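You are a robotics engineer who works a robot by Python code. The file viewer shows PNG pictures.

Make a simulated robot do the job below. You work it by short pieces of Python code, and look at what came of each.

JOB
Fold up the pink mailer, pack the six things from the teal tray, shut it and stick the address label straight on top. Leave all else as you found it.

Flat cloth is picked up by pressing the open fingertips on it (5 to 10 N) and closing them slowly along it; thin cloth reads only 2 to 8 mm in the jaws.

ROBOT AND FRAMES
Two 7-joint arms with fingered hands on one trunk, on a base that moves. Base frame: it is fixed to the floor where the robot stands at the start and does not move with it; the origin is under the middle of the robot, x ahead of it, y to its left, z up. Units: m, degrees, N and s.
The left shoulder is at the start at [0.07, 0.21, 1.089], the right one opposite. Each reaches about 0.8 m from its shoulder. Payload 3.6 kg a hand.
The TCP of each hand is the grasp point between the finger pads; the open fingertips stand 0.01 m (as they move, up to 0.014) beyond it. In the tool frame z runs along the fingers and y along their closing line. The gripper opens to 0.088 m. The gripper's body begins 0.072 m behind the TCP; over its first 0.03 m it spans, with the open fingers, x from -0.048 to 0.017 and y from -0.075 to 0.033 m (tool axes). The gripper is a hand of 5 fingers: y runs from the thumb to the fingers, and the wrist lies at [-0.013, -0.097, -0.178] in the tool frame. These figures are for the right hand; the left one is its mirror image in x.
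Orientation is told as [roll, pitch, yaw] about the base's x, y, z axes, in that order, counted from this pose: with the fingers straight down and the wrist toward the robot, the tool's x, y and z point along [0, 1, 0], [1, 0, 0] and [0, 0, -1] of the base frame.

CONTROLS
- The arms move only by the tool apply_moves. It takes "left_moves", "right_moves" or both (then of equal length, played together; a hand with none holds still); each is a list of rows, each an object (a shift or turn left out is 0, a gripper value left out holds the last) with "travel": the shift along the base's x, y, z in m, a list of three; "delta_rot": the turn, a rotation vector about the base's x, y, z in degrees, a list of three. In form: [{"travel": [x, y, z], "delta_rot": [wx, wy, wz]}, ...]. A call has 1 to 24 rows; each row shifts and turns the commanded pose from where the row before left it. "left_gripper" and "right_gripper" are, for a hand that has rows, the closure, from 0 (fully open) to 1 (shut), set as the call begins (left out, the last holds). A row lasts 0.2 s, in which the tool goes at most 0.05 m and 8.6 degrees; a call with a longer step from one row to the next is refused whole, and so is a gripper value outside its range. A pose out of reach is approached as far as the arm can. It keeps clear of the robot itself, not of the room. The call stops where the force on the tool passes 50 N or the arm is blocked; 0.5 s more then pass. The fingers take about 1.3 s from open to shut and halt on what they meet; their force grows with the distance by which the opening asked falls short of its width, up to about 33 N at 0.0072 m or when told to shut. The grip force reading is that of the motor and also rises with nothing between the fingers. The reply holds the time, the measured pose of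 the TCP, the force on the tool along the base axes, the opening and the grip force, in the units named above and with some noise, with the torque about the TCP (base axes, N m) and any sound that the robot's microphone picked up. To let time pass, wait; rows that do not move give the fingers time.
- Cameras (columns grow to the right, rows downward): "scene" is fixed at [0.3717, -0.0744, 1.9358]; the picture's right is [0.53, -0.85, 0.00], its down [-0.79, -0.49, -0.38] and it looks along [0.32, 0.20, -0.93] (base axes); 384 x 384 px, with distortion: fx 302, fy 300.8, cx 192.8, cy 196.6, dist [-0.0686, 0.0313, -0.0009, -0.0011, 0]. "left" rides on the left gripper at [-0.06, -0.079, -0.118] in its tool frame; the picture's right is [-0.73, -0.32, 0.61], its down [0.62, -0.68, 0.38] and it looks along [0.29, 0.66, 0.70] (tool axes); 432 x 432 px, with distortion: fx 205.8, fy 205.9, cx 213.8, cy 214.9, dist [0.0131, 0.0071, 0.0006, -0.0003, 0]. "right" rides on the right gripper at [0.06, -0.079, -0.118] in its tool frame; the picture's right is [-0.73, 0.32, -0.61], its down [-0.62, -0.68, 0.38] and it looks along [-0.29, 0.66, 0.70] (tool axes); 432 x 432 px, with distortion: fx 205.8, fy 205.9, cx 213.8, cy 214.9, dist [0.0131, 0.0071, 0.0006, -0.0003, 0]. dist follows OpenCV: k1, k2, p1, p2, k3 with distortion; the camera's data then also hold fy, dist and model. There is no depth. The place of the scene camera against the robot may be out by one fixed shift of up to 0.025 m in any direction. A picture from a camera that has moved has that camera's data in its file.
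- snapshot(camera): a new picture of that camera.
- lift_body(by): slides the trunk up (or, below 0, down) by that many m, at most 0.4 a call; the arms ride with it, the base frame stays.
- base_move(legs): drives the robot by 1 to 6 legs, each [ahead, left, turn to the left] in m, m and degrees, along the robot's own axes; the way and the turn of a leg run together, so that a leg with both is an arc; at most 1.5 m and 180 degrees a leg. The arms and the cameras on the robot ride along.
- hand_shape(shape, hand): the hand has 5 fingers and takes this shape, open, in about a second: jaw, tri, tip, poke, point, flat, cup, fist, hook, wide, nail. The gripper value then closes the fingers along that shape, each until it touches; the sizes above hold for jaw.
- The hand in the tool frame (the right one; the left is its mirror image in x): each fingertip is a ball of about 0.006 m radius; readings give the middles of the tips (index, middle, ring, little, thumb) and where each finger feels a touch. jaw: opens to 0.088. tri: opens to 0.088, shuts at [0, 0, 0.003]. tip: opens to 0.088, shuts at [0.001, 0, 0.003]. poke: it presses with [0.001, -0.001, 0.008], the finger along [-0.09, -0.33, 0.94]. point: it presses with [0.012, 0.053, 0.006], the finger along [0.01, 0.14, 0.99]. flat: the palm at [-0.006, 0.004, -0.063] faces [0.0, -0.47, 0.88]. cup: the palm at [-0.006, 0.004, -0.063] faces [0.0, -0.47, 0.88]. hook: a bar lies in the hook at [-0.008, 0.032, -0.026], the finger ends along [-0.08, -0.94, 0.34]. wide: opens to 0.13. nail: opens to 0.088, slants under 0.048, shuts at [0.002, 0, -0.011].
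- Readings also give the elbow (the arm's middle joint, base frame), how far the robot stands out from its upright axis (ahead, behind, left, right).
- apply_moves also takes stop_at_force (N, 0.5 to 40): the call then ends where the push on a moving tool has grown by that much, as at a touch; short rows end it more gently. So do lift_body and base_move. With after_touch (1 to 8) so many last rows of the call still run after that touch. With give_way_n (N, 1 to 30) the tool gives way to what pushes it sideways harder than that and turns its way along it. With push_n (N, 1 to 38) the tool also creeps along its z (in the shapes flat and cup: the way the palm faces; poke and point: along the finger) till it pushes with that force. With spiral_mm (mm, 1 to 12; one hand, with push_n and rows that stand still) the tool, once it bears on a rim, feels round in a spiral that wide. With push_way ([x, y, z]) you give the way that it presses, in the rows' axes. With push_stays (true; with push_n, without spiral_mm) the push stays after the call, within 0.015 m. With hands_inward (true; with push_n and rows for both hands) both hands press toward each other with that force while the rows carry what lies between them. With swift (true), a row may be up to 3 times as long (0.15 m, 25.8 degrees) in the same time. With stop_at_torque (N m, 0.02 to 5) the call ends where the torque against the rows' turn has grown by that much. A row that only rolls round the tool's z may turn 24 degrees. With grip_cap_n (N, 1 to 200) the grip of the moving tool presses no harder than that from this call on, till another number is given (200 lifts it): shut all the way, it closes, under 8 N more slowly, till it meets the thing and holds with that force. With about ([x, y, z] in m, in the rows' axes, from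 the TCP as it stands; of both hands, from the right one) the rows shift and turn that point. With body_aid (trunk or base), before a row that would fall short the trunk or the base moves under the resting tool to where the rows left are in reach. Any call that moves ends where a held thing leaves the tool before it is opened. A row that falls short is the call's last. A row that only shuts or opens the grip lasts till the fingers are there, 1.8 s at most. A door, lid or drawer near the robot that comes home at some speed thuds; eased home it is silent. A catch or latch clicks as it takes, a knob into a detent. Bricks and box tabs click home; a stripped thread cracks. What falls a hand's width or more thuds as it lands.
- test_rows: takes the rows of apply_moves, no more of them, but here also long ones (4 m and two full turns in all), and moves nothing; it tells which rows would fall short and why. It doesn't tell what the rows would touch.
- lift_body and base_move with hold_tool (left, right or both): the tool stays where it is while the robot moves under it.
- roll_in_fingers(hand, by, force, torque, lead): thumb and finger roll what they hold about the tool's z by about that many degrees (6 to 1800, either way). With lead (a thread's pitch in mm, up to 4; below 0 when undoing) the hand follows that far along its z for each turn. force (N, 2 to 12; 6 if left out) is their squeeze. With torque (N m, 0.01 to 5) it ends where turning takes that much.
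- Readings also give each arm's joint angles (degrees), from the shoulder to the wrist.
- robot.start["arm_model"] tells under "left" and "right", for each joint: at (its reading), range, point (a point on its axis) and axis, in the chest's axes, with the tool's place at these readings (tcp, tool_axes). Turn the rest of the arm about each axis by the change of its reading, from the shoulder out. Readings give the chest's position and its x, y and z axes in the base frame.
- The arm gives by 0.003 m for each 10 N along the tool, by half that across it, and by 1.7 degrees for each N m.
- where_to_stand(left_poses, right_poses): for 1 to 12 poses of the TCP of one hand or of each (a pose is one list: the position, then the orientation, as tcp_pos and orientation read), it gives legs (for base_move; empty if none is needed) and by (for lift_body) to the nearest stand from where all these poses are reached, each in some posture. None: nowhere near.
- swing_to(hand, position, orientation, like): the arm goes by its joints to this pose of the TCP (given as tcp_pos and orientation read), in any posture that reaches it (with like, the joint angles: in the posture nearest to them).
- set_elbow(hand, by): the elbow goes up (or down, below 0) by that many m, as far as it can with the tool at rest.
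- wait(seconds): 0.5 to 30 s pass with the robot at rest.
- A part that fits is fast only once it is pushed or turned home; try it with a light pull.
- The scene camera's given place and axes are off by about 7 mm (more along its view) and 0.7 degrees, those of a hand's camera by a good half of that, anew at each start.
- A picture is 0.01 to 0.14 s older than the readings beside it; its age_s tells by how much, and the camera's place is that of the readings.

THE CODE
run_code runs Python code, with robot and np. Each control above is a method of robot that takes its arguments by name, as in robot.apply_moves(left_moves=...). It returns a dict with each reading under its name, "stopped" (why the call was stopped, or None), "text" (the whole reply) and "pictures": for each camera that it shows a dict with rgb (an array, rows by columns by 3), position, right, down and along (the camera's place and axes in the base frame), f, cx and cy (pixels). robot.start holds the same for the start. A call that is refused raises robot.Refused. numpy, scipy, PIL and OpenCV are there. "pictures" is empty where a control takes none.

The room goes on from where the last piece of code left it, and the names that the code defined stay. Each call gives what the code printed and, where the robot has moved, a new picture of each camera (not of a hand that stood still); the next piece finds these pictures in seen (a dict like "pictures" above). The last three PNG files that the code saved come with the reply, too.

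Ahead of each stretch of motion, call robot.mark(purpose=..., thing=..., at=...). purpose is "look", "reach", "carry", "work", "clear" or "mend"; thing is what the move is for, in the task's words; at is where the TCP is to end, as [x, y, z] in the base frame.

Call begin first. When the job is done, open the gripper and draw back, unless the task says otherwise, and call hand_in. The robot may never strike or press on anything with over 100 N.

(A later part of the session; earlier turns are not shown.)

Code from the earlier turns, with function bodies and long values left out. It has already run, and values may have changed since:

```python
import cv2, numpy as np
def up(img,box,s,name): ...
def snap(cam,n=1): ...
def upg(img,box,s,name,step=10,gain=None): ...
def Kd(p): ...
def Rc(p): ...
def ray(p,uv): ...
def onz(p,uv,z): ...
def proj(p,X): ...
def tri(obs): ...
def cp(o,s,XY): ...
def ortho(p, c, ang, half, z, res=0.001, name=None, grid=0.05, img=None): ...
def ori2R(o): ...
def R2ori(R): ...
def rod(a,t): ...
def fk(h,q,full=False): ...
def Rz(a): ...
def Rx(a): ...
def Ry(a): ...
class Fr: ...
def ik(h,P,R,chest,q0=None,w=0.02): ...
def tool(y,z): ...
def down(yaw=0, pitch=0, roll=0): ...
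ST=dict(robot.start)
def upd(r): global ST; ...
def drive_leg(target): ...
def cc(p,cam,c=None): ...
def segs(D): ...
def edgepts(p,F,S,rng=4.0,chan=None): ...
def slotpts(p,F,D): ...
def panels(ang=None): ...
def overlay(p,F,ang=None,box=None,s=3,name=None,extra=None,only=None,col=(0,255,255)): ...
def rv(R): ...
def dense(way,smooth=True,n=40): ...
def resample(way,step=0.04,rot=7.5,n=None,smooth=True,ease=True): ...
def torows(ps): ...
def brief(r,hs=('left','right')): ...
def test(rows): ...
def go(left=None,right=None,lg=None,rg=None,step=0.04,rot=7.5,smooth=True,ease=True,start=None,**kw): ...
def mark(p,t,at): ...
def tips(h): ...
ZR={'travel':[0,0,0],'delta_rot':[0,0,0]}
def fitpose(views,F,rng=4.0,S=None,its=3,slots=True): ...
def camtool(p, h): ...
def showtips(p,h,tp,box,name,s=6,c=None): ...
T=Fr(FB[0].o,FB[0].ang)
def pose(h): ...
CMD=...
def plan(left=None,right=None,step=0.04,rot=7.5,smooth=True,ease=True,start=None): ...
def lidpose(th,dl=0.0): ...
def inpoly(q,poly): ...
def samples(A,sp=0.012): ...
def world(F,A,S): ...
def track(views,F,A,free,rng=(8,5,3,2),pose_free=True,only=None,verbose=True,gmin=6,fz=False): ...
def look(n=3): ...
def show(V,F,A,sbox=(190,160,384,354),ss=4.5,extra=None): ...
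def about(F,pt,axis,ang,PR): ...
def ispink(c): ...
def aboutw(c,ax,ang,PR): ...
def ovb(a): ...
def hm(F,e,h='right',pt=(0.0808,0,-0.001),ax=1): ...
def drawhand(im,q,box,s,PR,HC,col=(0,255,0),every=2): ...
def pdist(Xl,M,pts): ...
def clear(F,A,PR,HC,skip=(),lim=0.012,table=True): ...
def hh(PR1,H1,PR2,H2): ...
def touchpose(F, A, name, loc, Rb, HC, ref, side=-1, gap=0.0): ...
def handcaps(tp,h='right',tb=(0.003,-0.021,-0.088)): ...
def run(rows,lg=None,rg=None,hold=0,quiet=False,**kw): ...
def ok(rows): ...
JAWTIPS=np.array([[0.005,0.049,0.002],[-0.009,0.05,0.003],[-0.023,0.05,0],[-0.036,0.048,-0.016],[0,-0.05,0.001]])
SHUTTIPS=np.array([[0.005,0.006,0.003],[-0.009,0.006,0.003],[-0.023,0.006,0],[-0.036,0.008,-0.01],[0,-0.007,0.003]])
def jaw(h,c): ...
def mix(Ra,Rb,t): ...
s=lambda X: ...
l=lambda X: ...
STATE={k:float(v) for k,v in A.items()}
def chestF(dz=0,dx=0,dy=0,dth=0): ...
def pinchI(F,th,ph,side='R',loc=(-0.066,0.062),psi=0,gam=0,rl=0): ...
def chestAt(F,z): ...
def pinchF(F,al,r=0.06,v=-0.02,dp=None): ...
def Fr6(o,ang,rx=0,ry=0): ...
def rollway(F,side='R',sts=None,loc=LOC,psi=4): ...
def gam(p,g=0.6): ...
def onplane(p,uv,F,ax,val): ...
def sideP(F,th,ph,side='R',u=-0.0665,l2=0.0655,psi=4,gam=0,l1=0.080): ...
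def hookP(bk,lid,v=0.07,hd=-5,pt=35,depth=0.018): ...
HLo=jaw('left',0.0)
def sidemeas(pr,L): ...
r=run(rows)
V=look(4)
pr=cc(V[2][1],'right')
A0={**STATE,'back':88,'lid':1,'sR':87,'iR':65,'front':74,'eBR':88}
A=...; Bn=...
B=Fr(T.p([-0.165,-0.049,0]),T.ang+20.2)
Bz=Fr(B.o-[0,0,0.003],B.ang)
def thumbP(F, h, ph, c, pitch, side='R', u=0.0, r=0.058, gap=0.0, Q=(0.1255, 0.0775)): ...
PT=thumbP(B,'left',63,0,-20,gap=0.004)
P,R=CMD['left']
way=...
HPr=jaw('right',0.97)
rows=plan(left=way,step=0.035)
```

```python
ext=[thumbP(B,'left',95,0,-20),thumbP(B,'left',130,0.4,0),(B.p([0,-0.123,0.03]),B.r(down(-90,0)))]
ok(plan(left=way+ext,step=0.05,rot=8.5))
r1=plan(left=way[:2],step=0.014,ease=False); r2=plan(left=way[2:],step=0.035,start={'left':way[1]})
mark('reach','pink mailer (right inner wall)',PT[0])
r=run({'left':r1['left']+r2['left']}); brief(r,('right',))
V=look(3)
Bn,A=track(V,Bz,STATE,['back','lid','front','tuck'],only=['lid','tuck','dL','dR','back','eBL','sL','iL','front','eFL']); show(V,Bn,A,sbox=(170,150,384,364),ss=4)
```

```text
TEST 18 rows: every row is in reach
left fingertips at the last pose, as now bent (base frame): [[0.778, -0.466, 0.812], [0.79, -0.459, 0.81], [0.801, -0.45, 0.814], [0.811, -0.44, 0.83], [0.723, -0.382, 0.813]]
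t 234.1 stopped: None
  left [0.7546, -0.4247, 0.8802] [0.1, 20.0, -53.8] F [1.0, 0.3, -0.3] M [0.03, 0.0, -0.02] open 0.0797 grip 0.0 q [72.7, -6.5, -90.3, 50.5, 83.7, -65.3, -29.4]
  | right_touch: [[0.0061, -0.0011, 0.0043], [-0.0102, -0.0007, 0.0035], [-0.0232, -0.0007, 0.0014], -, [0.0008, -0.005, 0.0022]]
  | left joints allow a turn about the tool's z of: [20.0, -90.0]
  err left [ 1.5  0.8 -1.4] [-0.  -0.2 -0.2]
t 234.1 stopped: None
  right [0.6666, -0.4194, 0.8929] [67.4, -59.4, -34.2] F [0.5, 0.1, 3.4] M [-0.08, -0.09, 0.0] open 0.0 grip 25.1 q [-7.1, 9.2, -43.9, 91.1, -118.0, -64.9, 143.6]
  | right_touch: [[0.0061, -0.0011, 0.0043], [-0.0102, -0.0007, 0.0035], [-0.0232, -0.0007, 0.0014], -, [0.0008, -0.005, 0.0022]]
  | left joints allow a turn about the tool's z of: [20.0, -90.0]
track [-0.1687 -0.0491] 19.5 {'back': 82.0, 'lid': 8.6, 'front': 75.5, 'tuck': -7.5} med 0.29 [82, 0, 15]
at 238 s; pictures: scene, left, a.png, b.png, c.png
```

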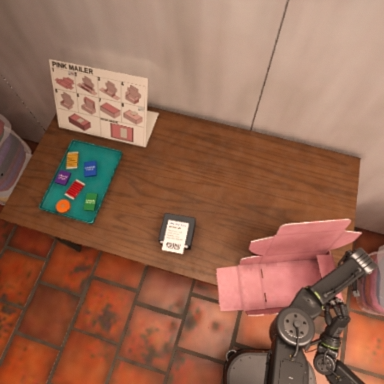

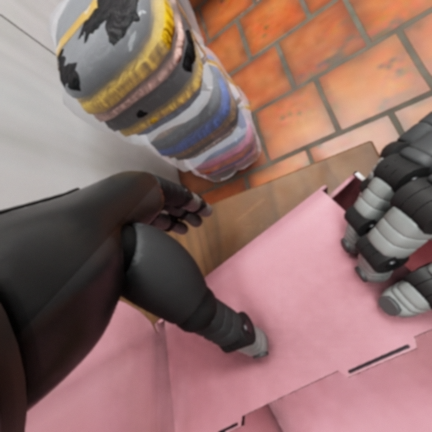

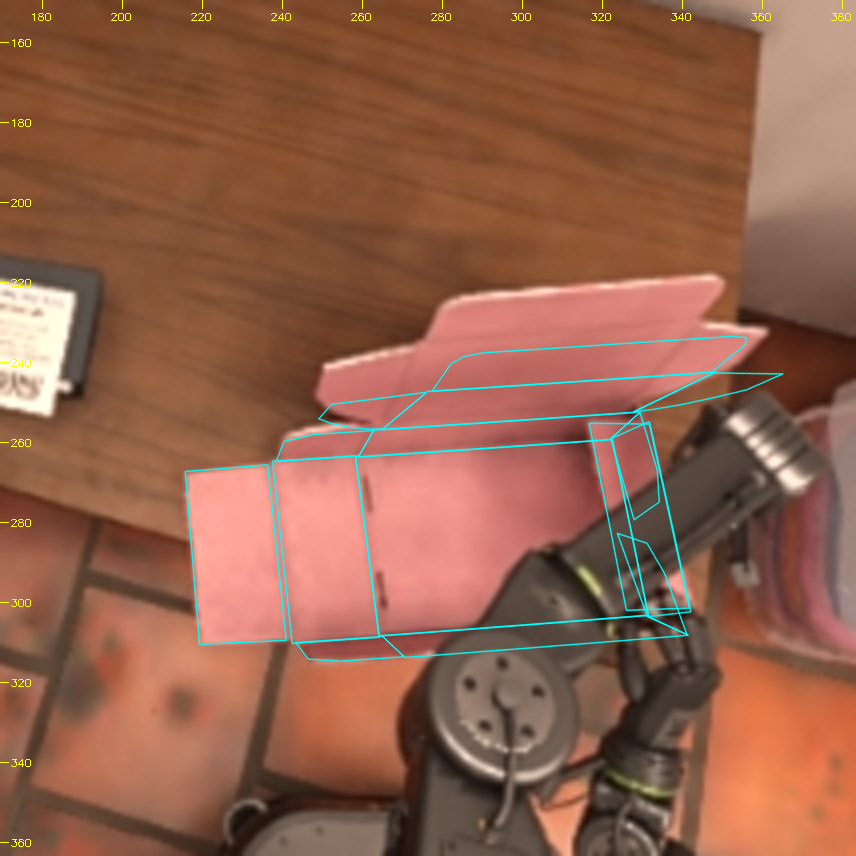

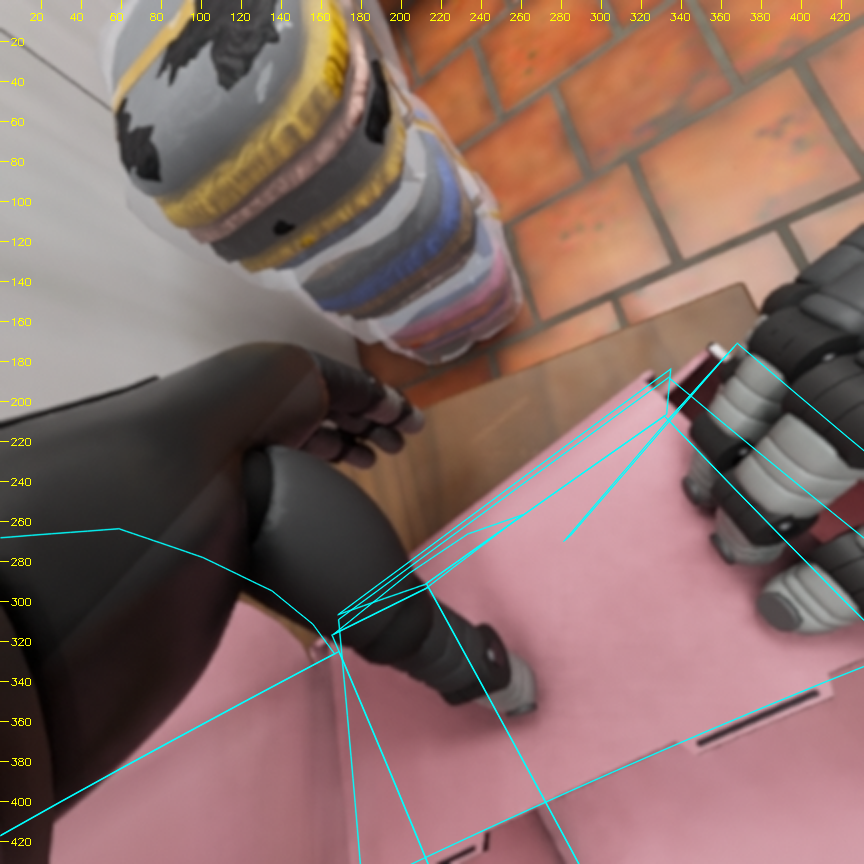

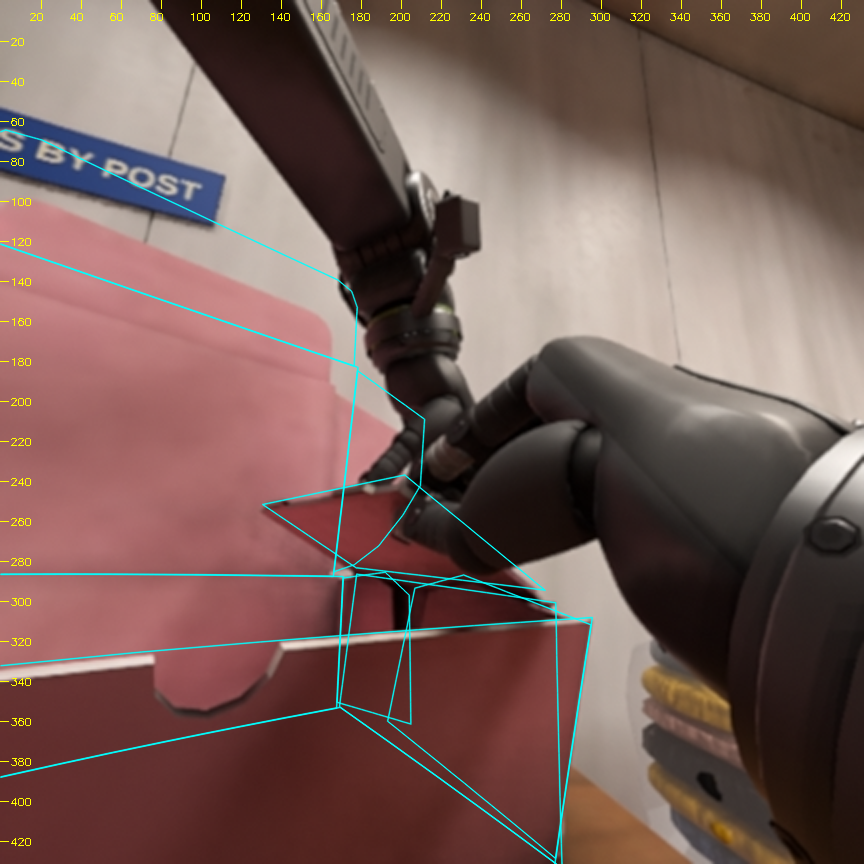

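```python
V=look(5)
Bn,A=track(V,Bz,{**STATE,'back':77,'lid':0},['back','lid','front'],only=['lid','tuck','dL','dR','back','eBL','sL','iL','front','eFL'],rng=(9,6,4,2))
show(V,Bn,A,sbox=(170,150,384,364),ss=4)
pr=cc(V[2][1],'right'); overlay(gam(pr,0.45),None,box=(120,230,310,350),s=6,name='b.png')
```

```text
track [-0.1672 -0.0484] 20.1 {'back': 77.3, 'lid': 0.7, 'front': 72.3} med 0.48 [141, 2, 45]
at 244 s; pictures: a.png, c.png, b.png
```

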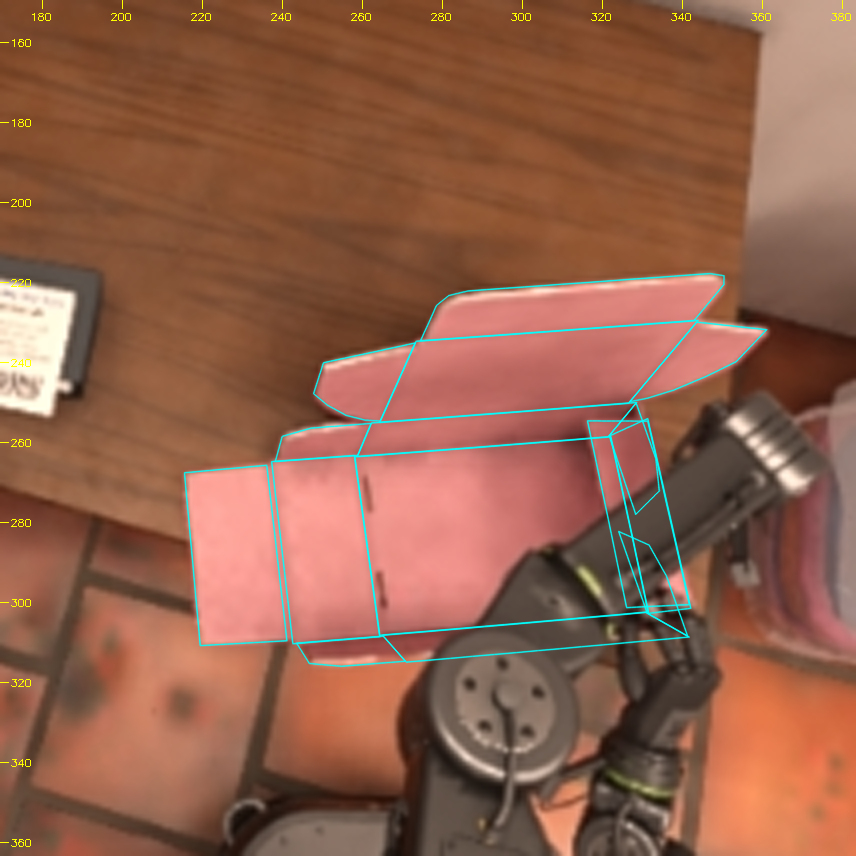

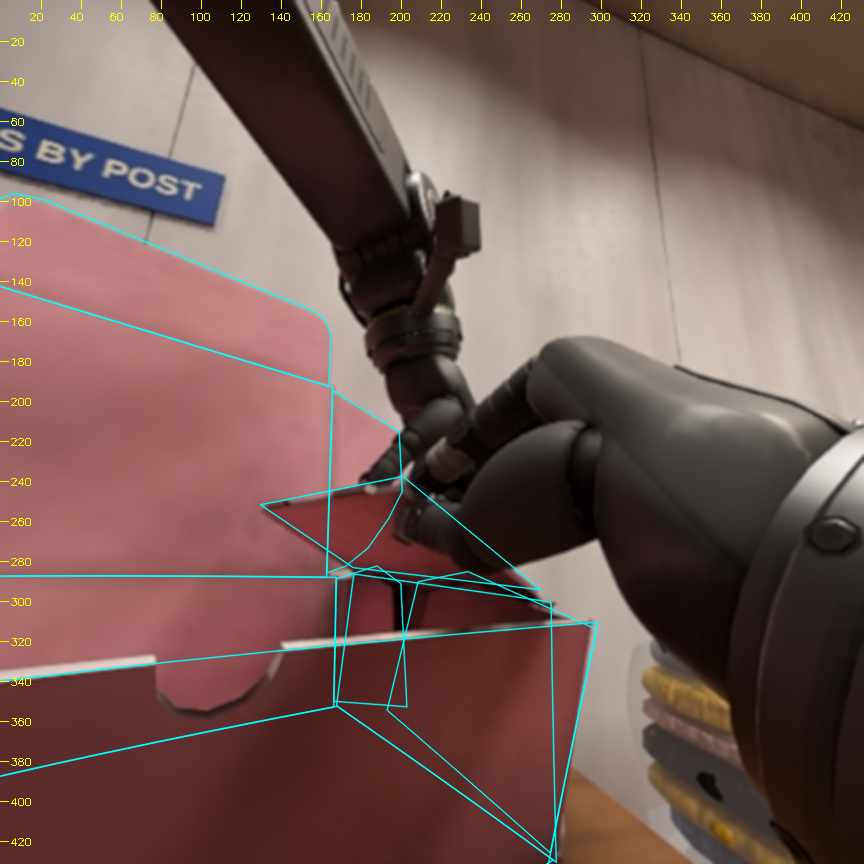

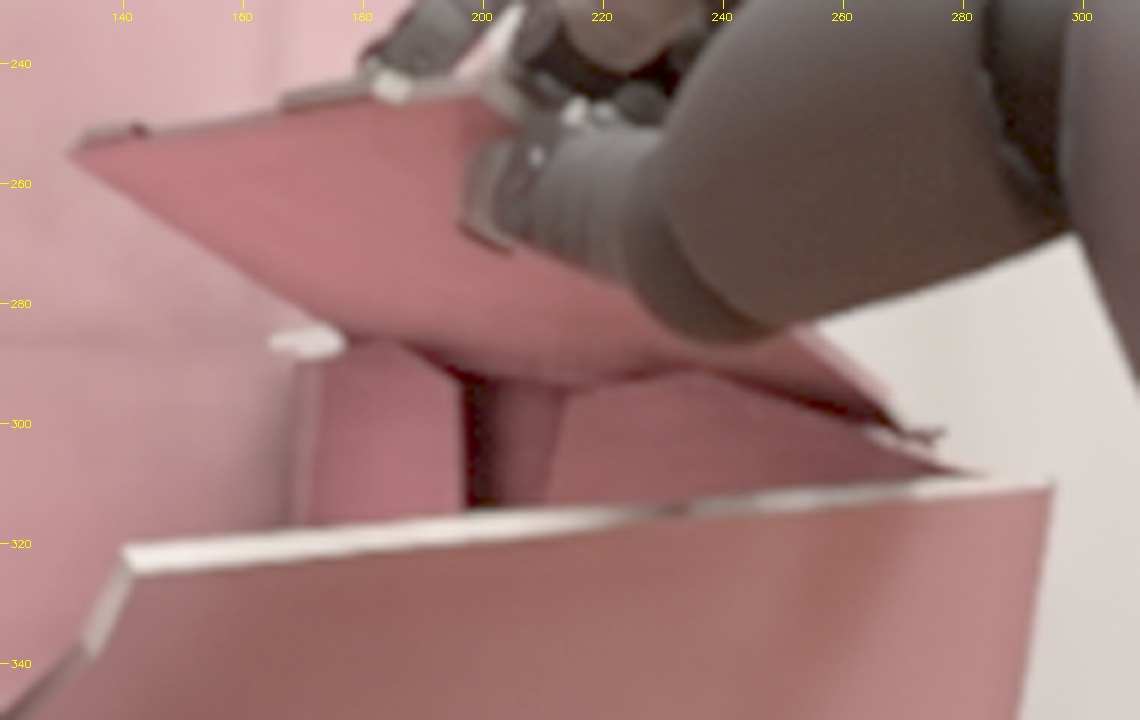

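```python
B=Fr(T.p([-0.166,-0.0488,0]),T.ang+20.1); Bz=Fr(B.o-[0,0,0.003],B.ang); STATE.update(back=77,lid=0,eBR=93,eFR=97)
print(B.inv(pose('right')[0]),B.inv(CMD['right'][0]),B.inv(pose('left')[0]))
Q=np.array([0,-0.1262,0.0765])
WR=about(B,Q,[1,0,0],-7,CMD['right']); WR=(WR[0],WR[1]@Rx(3))
WL=thumbP(B,'left',70,0,-20,gap=-0.0015)
print(B.inv(WR[0]),B.inv(WL[0]),clear(Bz,STATE,WR,HPr,skip=('iR',)))
rows=ok(plan(left=[WL],right=[WR],step=0.004))
mark('work','pink mailer (right inner wall over the ears)',WL[0])
r=run(rows)
print('F in box axes',B.R.T@r['right_wrist_force'],B.R.T@r['left_wrist_force'])
V=look(3); pr=cc(V[2][1],'right'); overlay(gam(pr,0.45),None,box=(120,230,310,350),s=6,name='b.png')
Bn,A=track(V,Bz,{**STATE,'iR':71},['back','lid','front'],only=['lid','tuck','dL','dR','back','eBL','sL','iL','front','eFL'],rng=(9,6,4,2))
```

```text
[-0.0665 -0.0718  0.1087] [-0.0658 -0.0726  0.1084] [ 0.0028 -0.1271  0.0968]
[-0.0658 -0.0691  0.1016] [ 0.     -0.1205  0.0871] {'front': (6, 'tm')}
TEST 5 rows: every row is in reach
left fingertips at the last pose, as now bent (base frame): [[0.772, -0.461, 0.853], [0.784, -0.453, 0.851], [0.796, -0.446, 0.854], [0.809, -0.441, 0.87], [0.721, -0.383, 0.888]]
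right fingertips at the last pose, as now bent (base frame): [[0.663, -0.41, 0.888], [0.67, -0.423, 0.884], [0.676, -0.437, 0.88], [0.671, -0.451, 0.876], [0.662, -0.414, 0.878]]
t 249.5 stopped: None
  left [0.7499, -0.4213, 0.8722] [0.2, 20.0, -53.8] F [0.4, -0.1, 0.3] M [0.05, 0.02, 0.01] open 0.0795 grip 0.0 q [71.9, -5.3, -90.7, 52.2, 82.9, -64.5, -28.6]
  right [0.6627, -0.4163, 0.8862] [55.7, -64.5, -22.7] F [0.0, 1.4, 5.3] M [0.01, -0.12, 0.04] open 0.0 grip 24.7 q [-5.9, 11.9, -46.5, 92.0, -115.7, -63.4, 136.5]
  | left_touch: [-, -, -, -, [-0.0001, -0.0501, 0.0071]]
  | right_touch: [[0.0053, -0.0015, 0.004], [-0.0102, -0.0019, 0.004], [-0.0241, -0.0013, 0.0007], -, [0.0011, -0.0055, 0.0007]]
  | left joints allow a turn about the tool's z of: [20.0, -90.0]
  | right joints allow a turn about the tool's z of: [70.0, -150.0]
  err left [ 0.4 -2.1  0.1] [-0.  -0.2  0. ]
  err right [-2.3  1.   0.4] [-0.2 -0.2 -0.2]
F in box axes [0.829  1.1282 5.3   ] [ 0.2631 -0.3174  0.3   ]
track [-0.1674 -0.0484] 20.0 {'back': 78.8, 'lid': -1.1, 'front': 72.0} med 0.41 [132, 3, 53]
at 255 s; pictures: scene, right, left, b.png
```

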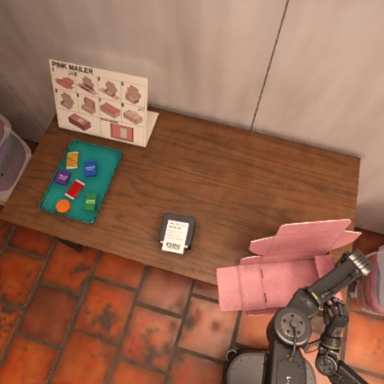

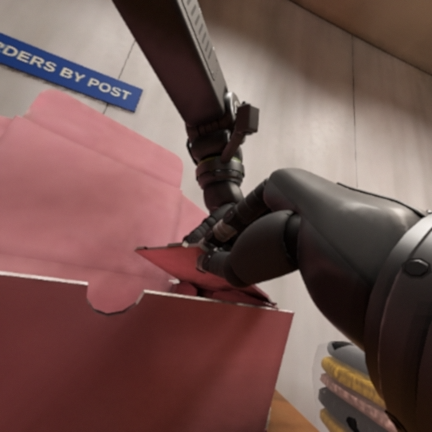

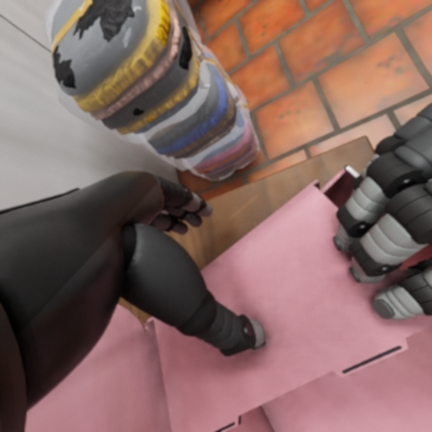

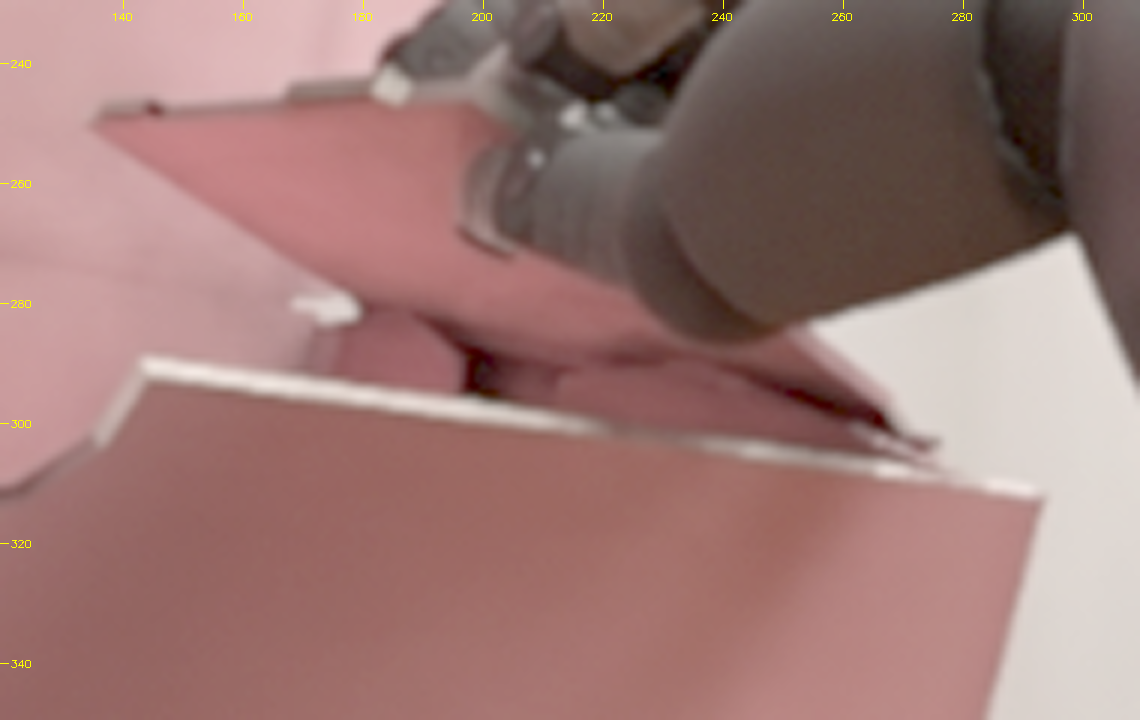

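```python
WL=thumbP(B,'left',72,0,-20,gap=-0.003)
rows=plan(left=[WL],right=[(CMD['right'][0]+[0,0,0.002],CMD['right'][1])],step=0.003)
mark('clear','pink mailer (right inner wall)',CMD['right'][0])
r=run(rows,rg=0.85,hold=2)
print('F in box axes',B.R.T@r['right_wrist_force'],B.R.T@r['left_wrist_force'],ST['left_fingertips'],ST['right_fingertips'])
V=look(3); pr=cc(V[2][1],'right'); overlay(gam(pr,0.45),None,box=(120,230,310,350),s=6,name='b.png')
Bn,A=track(V,Bz,{**STATE,'iR':71},['back','lid','front'],only=['lid','tuck','dL','dR','back','eBL','sL','iL','front','eFL'],rng=(9,6,4,2))
```

```text
t 256.4 stopped: None
  left [0.7483, -0.4223, 0.8694] [0.2, 20.1, -53.8] F [1.3, -0.1, 3.1] M [0.14, 0.13, -0.02] open 0.075 grip 0.0 q [71.6, -5.4, -90.9, 52.1, 82.7, -64.5, -28.7]
  right [0.6646, -0.4157, 0.8866] [55.3, -64.2, -22.5] F [0.4, -0.6, -0.8] M [0.03, 0.03, 0.0] open 0.0143 grip 0.0 q [-6.0, 11.9, -46.4, 92.1, -115.4, -63.2, 136.3]
  | left_mean force: [0.37, 0.33, 3.7]
  | left_touch: [-, -, -, -, [-0.0023, -0.0524, 0.007]]
  | right_mean force: [-0.24, 0.27, 0.1]
  | left joints allow a turn about the tool's z of: [20.0, -90.0]
  | right joints allow a turn about the tool's z of: [70.0, -150.0]
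  err left [ 0.1 -2.8  0.4] [ 0.2 -0.  -0.1]
  err right [-0.9  1.9 -0.1] [-0.2  0.1 -0.2]
F in box axes [-0.0329 -0.7204 -0.8   ] [ 0.9884 -0.8503  3.1   ] [[-0.0053, 0.0492, 0.002], [0.009, 0.05, 0.0037], [0.023, 0.0499, 0.0], [0.0372, 0.0482, -0.0159], [-0.0005, -0.048, 0.0013]] [[0.0052, 0.0135, 0.0028], [-0.0095, 0.0118, 0.0033], [-0.0229, 0.0128, 0.0007], [-0.0358, 0.0147, -0.0102], [-0.0004, -0.0143, 0.0015]]
track [-0.1679 -0.0486] 19.9 {'back': 78.4, 'lid': -0.5, 'front': 75.9} med 0.29 [125, 2, 41]
at 261 s; pictures: scene, right, left, b.png
```

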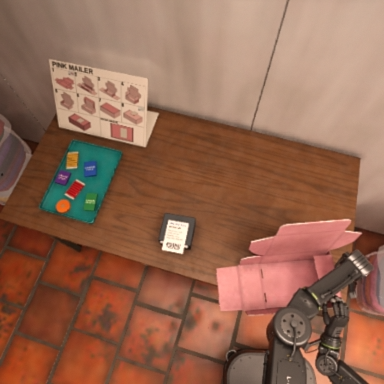

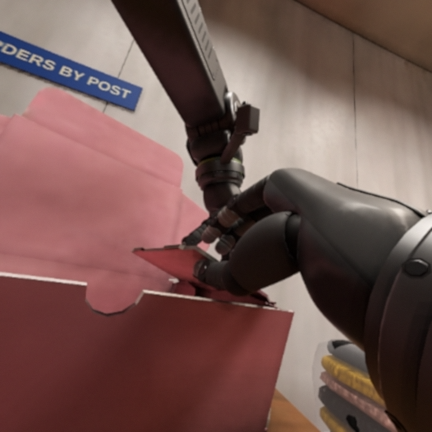

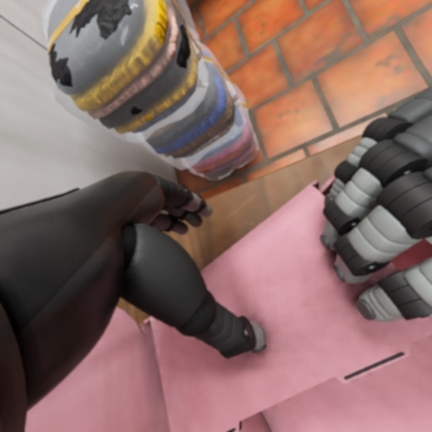

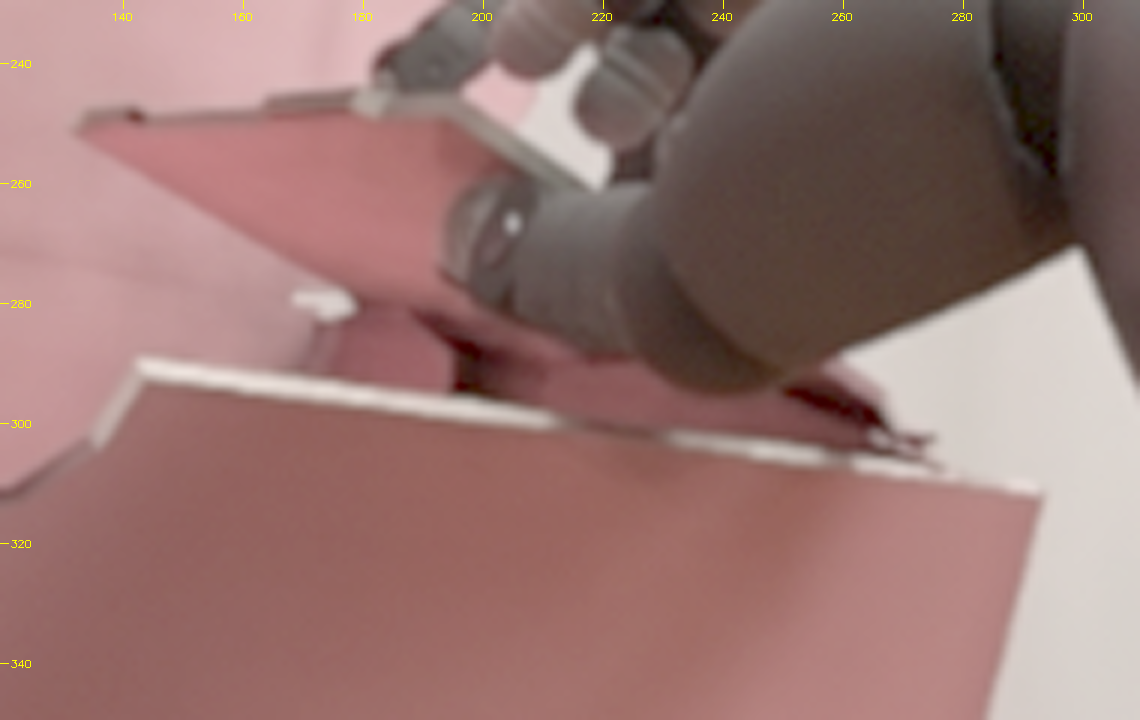

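```python
P,R=CMD['right']; Rb=B.R.T@R
w1=(P-R[:,2]*0.05,R)
def thR(p,R=R): return (B.p(np.array(p))-R@JAWTIPS[4],R)
w2=thR([-0.122,-0.06,0.056]); w3=thR([-0.0905,-0.06,0.058])
print(B.inv(w1[0]),B.inv(w2[0]),B.inv(w3[0]))
HRo=jaw('right',0)
a={**STATE,'iR':72,'front':90}
print(clear(Bz,a,w3,HRo,lim=0.02),hh(w3,HRo,CMD['left'],HLo))
ok(plan(right=[w1,w2,w3],step=0.03,smooth=False))
r=run(plan(right=[w1],step=0.025),quiet=True)
mark('work','pink mailer (front wall upright)',w3[0])
ra=plan(right=[w2],step=0.006,ease=False); rb=plan(right=[w3],step=0.008,start={'right':w2})
print(len(ra['right']))
r=run({'right':ra['right']+[ZR]*max(0,4-len(ra['right']))+rb['right']},rg=0); brief(r,('left',))
print('F in box axes',B.R.T@r['right_wrist_force'],B.R.T@r['left_wrist_force'])
V=look(3)
Bn,A=track(V,Bz,{**STATE,'iR':71,'front':88,'eFR':90},['back','lid','front'],only=['lid','tuck','dL','dR','back','eBL','sL','iL','front','eFL'],rng=(9,6,4,2)); show(V,Bn,A,sbox=(170,150,384,364),ss=4)
```

```text
[-0.1142 -0.0687  0.1159] [-0.1117 -0.0785  0.1013] [-0.0802 -0.0785  0.1033]
{'front': (2, 't')} (45, 'f1', 'tb')
TEST 5 rows: every row is in reach
right fingertips at the last pose, as now bent (base frame): [[0.663, -0.429, 0.9], [0.669, -0.44, 0.894], [0.674, -0.454, 0.891], [0.671, -0.471, 0.89], [0.653, -0.429, 0.874]]
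3
t 266.6 stopped: None
  right [0.656, -0.4333, 0.8865] [55.6, -64.2, -22.6] F [-1.8, -1.1, 0.3] M [-0.04, 0.08, 0.03] open 0.082 grip 0.0 q [-8.0, 14.6, -47.1, 94.9, -115.1, -64.5, 136.5]
  | left_touch: [-, -, -, -, [-0.0028, -0.0504, 0.0067]]
  | right_touch: [-, -, -, -, [0.0, -0.0491, 0.0056]]
  | right joints allow a turn about the tool's z of: [80.0, -150.0]
  err right [-1.9  0.5 -0.9] [-0.1 -0.  -0.1]
t 266.6 stopped: None
  left [0.7482, -0.4225, 0.869] [0.2, 20.0, -53.8] F [-0.1, 0.2, 2.3] M [0.13, 0.07, -0.04] open 0.0751 grip 0.1 q [71.5, -5.3, -90.9, 52.1, 82.7, -64.3, -28.7]
  | left_touch: [-, -, -, -, [-0.0028, -0.0504, 0.0067]]
  | right_touch: [-, -, -, -, [0.0, -0.0491, 0.0056]]
  | right joints allow a turn about the tool's z of: [80.0, -150.0]
F in box axes [-2.1019  0.1794  0.3   ] [0.0378 0.2204 2.3   ]
track [-0.1681 -0.0491] 19.9 {'back': 76.3, 'lid': 2.2, 'front': 87.4} med 0.43 [132, 3, 50]
at 270 s; pictures: scene, right, a.png, b.png, c.png
```

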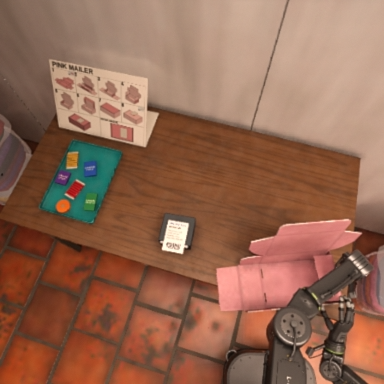

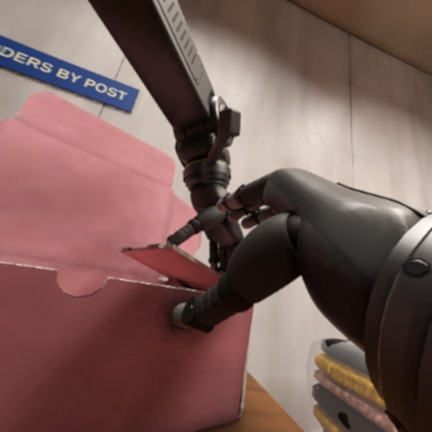

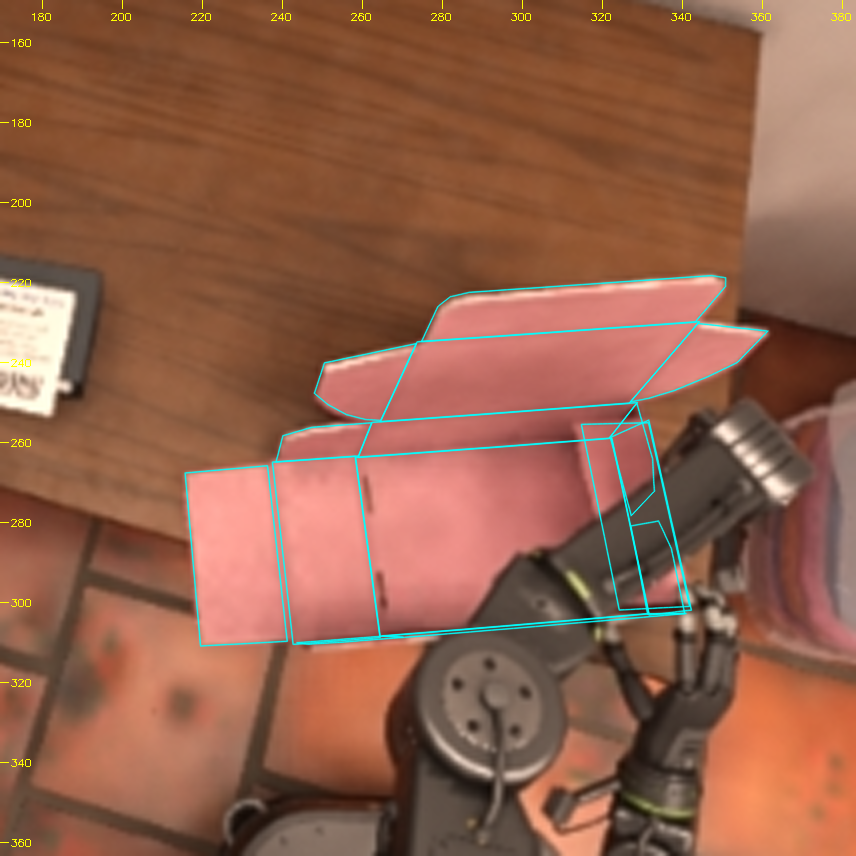

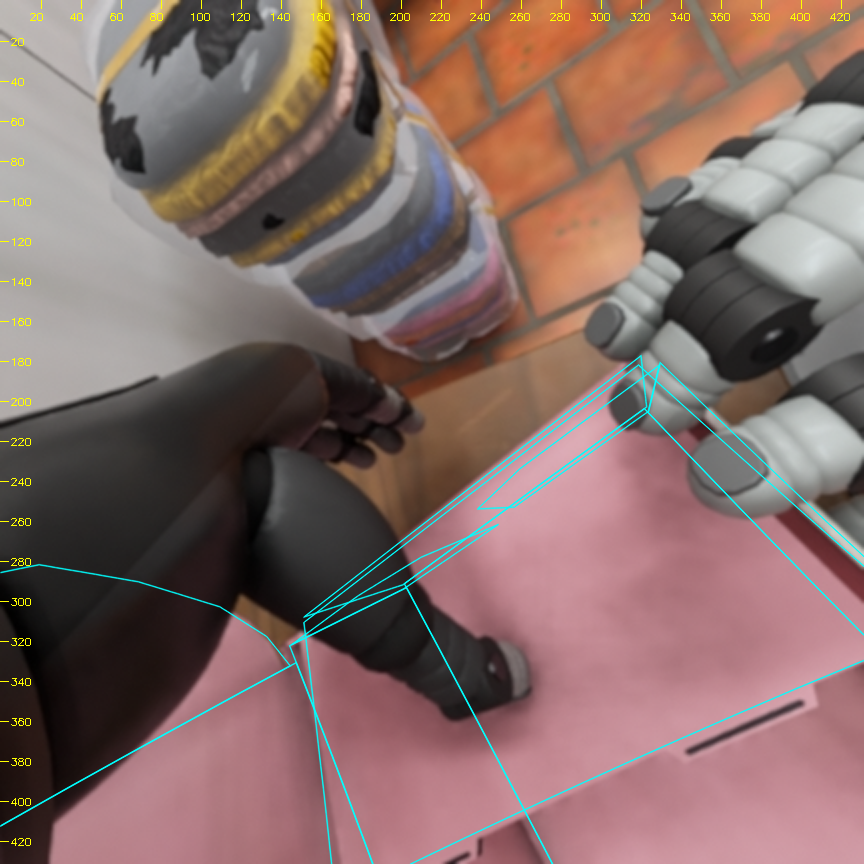

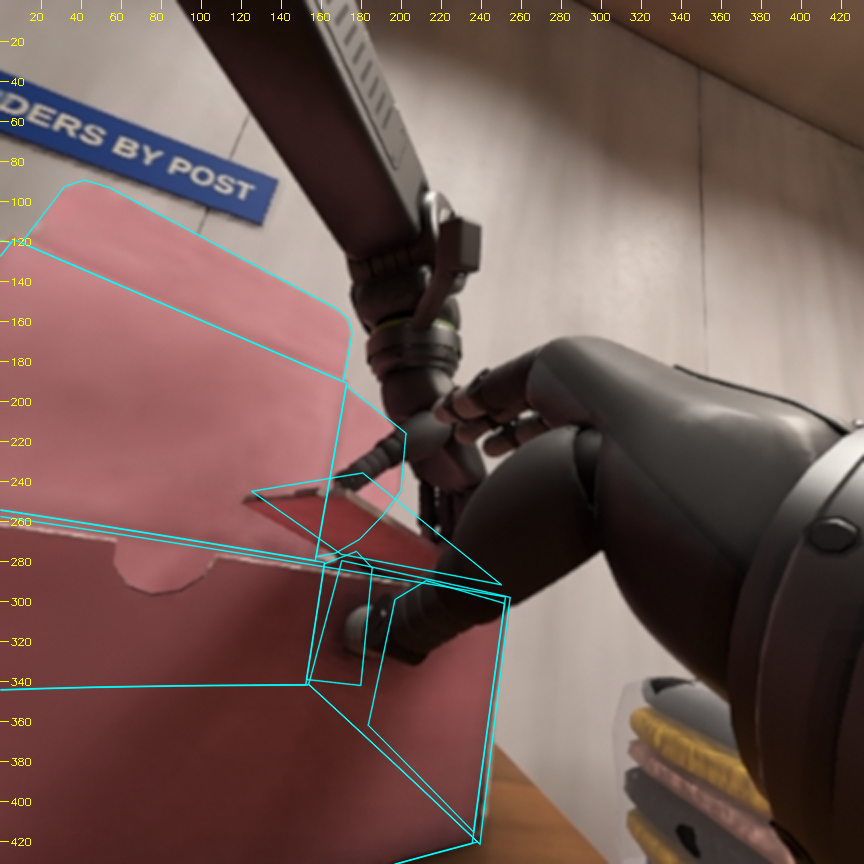

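```python
B=Fr(T.p([-0.167,-0.049,0]),T.ang+19.9); Bz=Fr(B.o-[0,0,0.003],B.ang); STATE.update(front=87,eFR=90,iR=73)
way=[thumbP(B,'left',ph,0,-20,gap=-0.003) for ph in (82,92)]
print([clear(Bz,{**STATE,'iR':94},w,HLo,skip=('iR',),lim=0.02) for w in way],hh(way[-1],HLo,CMD['right'],HRo))
rows=ok(plan(left=way,step=0.004))
mark('work','pink mailer (right inner wall down)',way[-1][0])
r=run(rows,stop_at_force=10,hold=2); brief(r,('right',))
print('F in box axes',B.R.T@r['right_wrist_force'],B.R.T@r['left_wrist_force'],ST['left_fingertips'][4])
V=look(3)
Bn,A=track(V,Bz,{**STATE,'iR':92,'back':82},['back','lid','front'],only=['lid','tuck','dL','dR','back','eBL','sL','iL','front','eFL'],rng=(10,7,4,2)); show(V,Bn,A,sbox=(170,150,384,364),ss=4)
```

```text
[{}, {}] (41, 'cam', 'f0m')
TEST 7 rows: every row is in reach
left fingertips at the last pose, as now bent (base frame): [[0.768, -0.457, 0.83], [0.779, -0.449, 0.828], [0.791, -0.442, 0.832], [0.805, -0.437, 0.847], [0.718, -0.383, 0.865]]
t 274.6 stopped: None
  left [0.7457, -0.4183, 0.8512] [0.1, 20.1, -53.8] F [0.7, 0.4, 5.2] M [0.18, 0.11, -0.01] open 0.0751 grip 0.1 q [69.7, -5.6, -91.2, 50.2, 82.0, -63.0, -30.3]
  | left_mean force: [0.85, -0.75, 4.63]
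  | left_touch: [-, -, -, -, [-0.0005, -0.045, 0.0046]]
  | right_mean force: [-0.03, -0.42, -0.5]
  | right_touch: [-, -, -, -, [0.0002, -0.0449, 0.0069]]
  | left joints allow a turn about the tool's z of: [20.0, -90.0]
  err left [ 1.4 -2.1  1.9] [0.2 0.2 0.1]
t 274.6 stopped: None
  right [0.6562, -0.4332, 0.8864] [55.8, -64.2, -22.8] F [-0.6, 0.9, -0.5] M [-0.01, 0.02, 0.04] open 0.0778 grip 0.1 q [-7.9, 14.6, -47.1, 94.8, -115.2, -64.5, 136.6]
  | left_mean force: [0.85, -0.75, 4.63]
  | left_touch: [-, -, -, -, [-0.0005, -0.045, 0.0046]]
  | right_mean force: [-0.03, -0.42, -0.5]
  | right_touch: [-, -, -, -, [0.0002, -0.0449, 0.0069]]
  | left joints allow a turn about the tool's z of: [20.0, -90.0]
F in box axes [ 0.0456  1.0807 -0.5   ] [ 0.8013 -0.0894  5.2   ] [-0.0009, -0.0474, -0.0003]
track [-0.1688 -0.049 ] 19.7 {'back': 79.2, 'lid': -1.2, 'front': 87.7} med 0.41 [133, 1, 53]
at 278 s; pictures: scene, left, a.png, b.png, c.png
```

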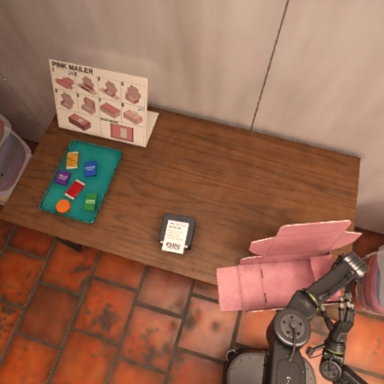

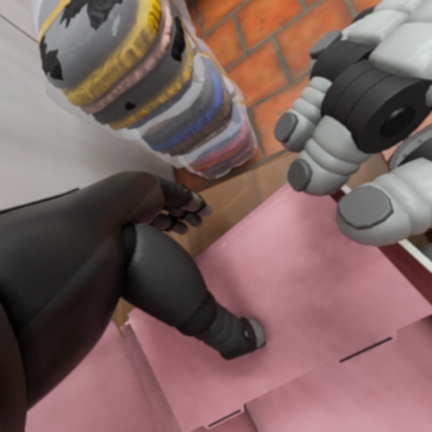

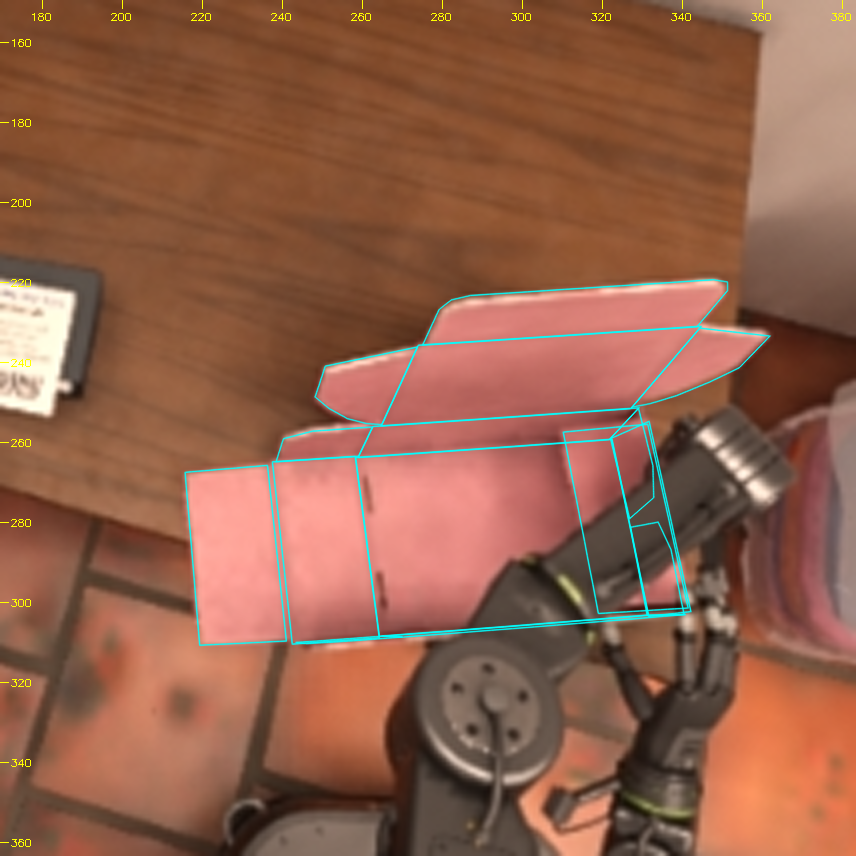

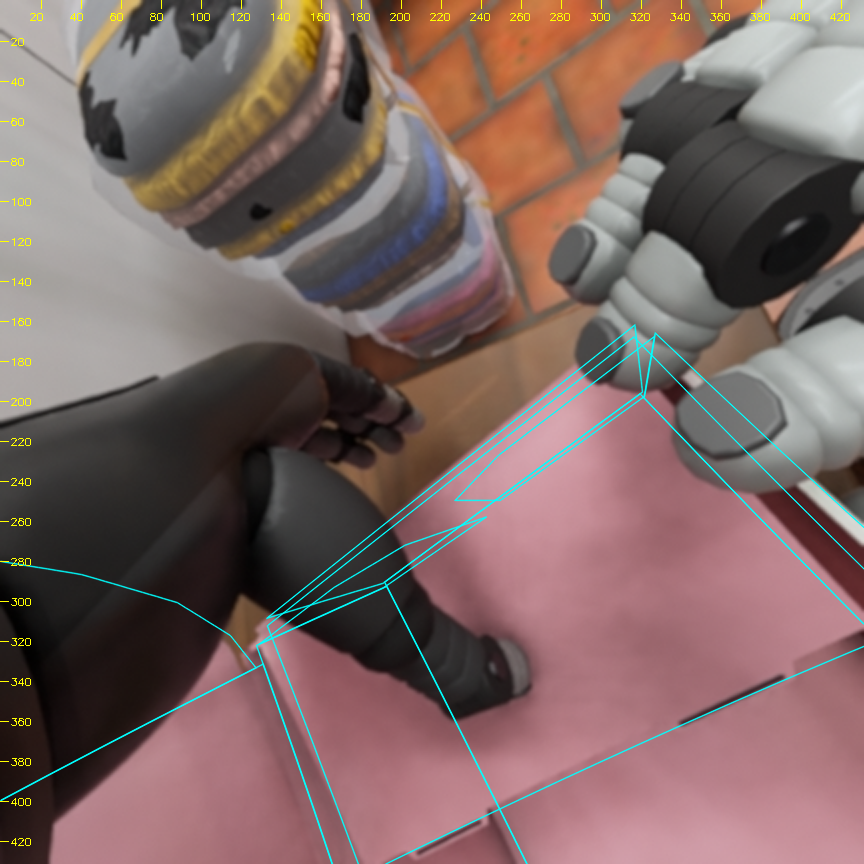

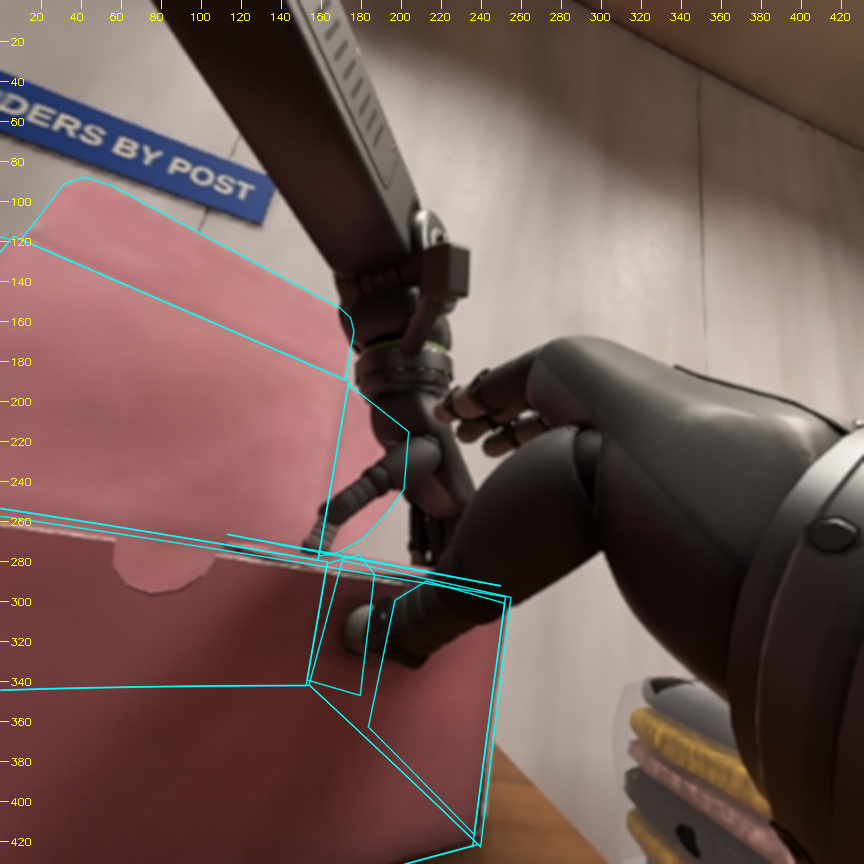

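```python
print(B.inv(pose('left')[0]),B.inv(CMD['left'][0]))
QQ=(0.1235,0.078)
seq=[(113,0.39,-10),(135,0.52,0),(160,0.74,0)]
for ph,c,pt in seq:
    w=thumbP(B,'left',ph,c,pt,Q=QQ,r=0.055,gap=-0.002); H=jaw('left',c)
    print(ph,B.inv(w[0]),'index',B.inv(w[0]+w[1]@((JAWTIPS[0]+(SHUTTIPS[0]-JAWTIPS[0])*c)*[-1,1,1])),hh(w,H,CMD['right'],HRo),clear(Bz,{**STATE,'iR':ph,'sR':90,'back':85},w,H,lim=0.008))
w=thumbP(B,'left',113,0.39,-10,Q=QQ,r=0.055,gap=-0.002)
rows=ok(plan(left=[w],step=0.005,rot=3.4,ease=False)); print(len(rows['left']))
r=run(rows,lg=0.39,hold=3,grip_cap_n=200); brief(r,('right',))
print('F in box axes',B.R.T@r['right_wrist_force'],B.R.T@r['left_wrist_force'],ST['left_fingertips'])
V=look(3)
Bn,A=track(V,Bz,{**STATE,'iR':112,'back':82},['back','lid','front'],only=['lid','tuck','dL','dR','back','eBL','sL','iL','front','eFL'],rng=(10,7,4,2)); show(V,Bn,A,sbox=(170,150,384,364),ss=4)
```

```text
[-0.0001 -0.1184  0.0668] [ 0.     -0.1147  0.0641]
113 [-0.     -0.1036  0.0578] index [-0.005  -0.135   0.0499] (39, 'palm', 'f1') {'eFR': (5, 'f0'), 'sR': (3, 'f0'), 'iR': (-4, 't')}
135 [ 0.     -0.1081  0.0453] index [-0.005  -0.1348  0.0427] (38, 'palm', 'f1') {'eFR': (5, 'f0'), 'sR': (3, 'f0'), 'iR': (-5, 't')}
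160 [ 0.     -0.1174  0.0308] index [-0.005  -0.1346  0.028 ] (39, 'cam', 'f0m') {'eFR': (5, 'f0'), 'sR': (3, 'f0'), 'iR': (-6, 't')}
TEST 3 rows: every row is in reach
left fingertips at the last pose, as now bent (base frame): [[0.763, -0.45, 0.832], [0.774, -0.443, 0.83], [0.786, -0.435, 0.834], [0.798, -0.428, 0.85], [0.71, -0.372, 0.85]]
3
t 282.9 stopped: None
  left [0.7374, -0.4081, 0.8455] [-0.1, 10.4, -54.0] F [-0.4, 1.0, 3.2] M [0.12, 0.06, 0.01] open 0.063 grip 5.1 q [66.0, 3.6, -87.6, 60.3, 82.8, -55.8, -32.6]
  | left_mean force: [-0.73, 0.11, 4.23]
  | left_touch: [[-0.005, 0.0263, 0.0052], -, -, -, [0.0013, -0.0367, 0.007]]
  | right_mean force: [0.03, -0.06, -0.06]
  | right_touch: [-, -, -, -, [0.0011, -0.0494, 0.0071]]
  | left joints allow a turn about the tool's z of: [30.0, -110.0]
  err left [-1.2 -0.1  2.2] [0.2 0.4 0.1]
t 282.9 stopped: None
  right [0.6563, -0.4335, 0.8868] [55.7, -64.1, -22.8] F [0.4, -0.2, -0.4] M [0.01, 0.03, 0.0] open 0.083 grip 0.0 q [-7.9, 14.6, -47.1, 94.8, -115.2, -64.5, 136.6]
  | left_mean force: [-0.73, 0.11, 4.23]
  | left_touch: [[-0.005, 0.0263, 0.0052], -, -, -, [0.0013, -0.0367, 0.007]]
  | right_mean force: [0.03, -0.06, -0.06]
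  | right_touch: [-, -, -, -, [0.0011, -0.0494, 0.0071]]
  | left joints allow a turn about the tool's z of: [30.0, -110.0]
F in box axes [ 0.2053 -0.3973 -0.4   ] [0.2661 1.0436 3.2   ] [[-0.0048, 0.0303, 0.0038], [0.0103, 0.0363, 0.0034], [0.0229, 0.031, 0.0004], [0.0352, 0.0324, -0.0102], [0.0006, -0.0401, 0.0027]]
track [-0.1685 -0.0489] 19.8 {'back': 79.3, 'lid': -0.8, 'front': 88.6} med 0.31 [137, 5, 23]
at 283 s; pictures: scene, right, left, a.png, b.png, c.png
```

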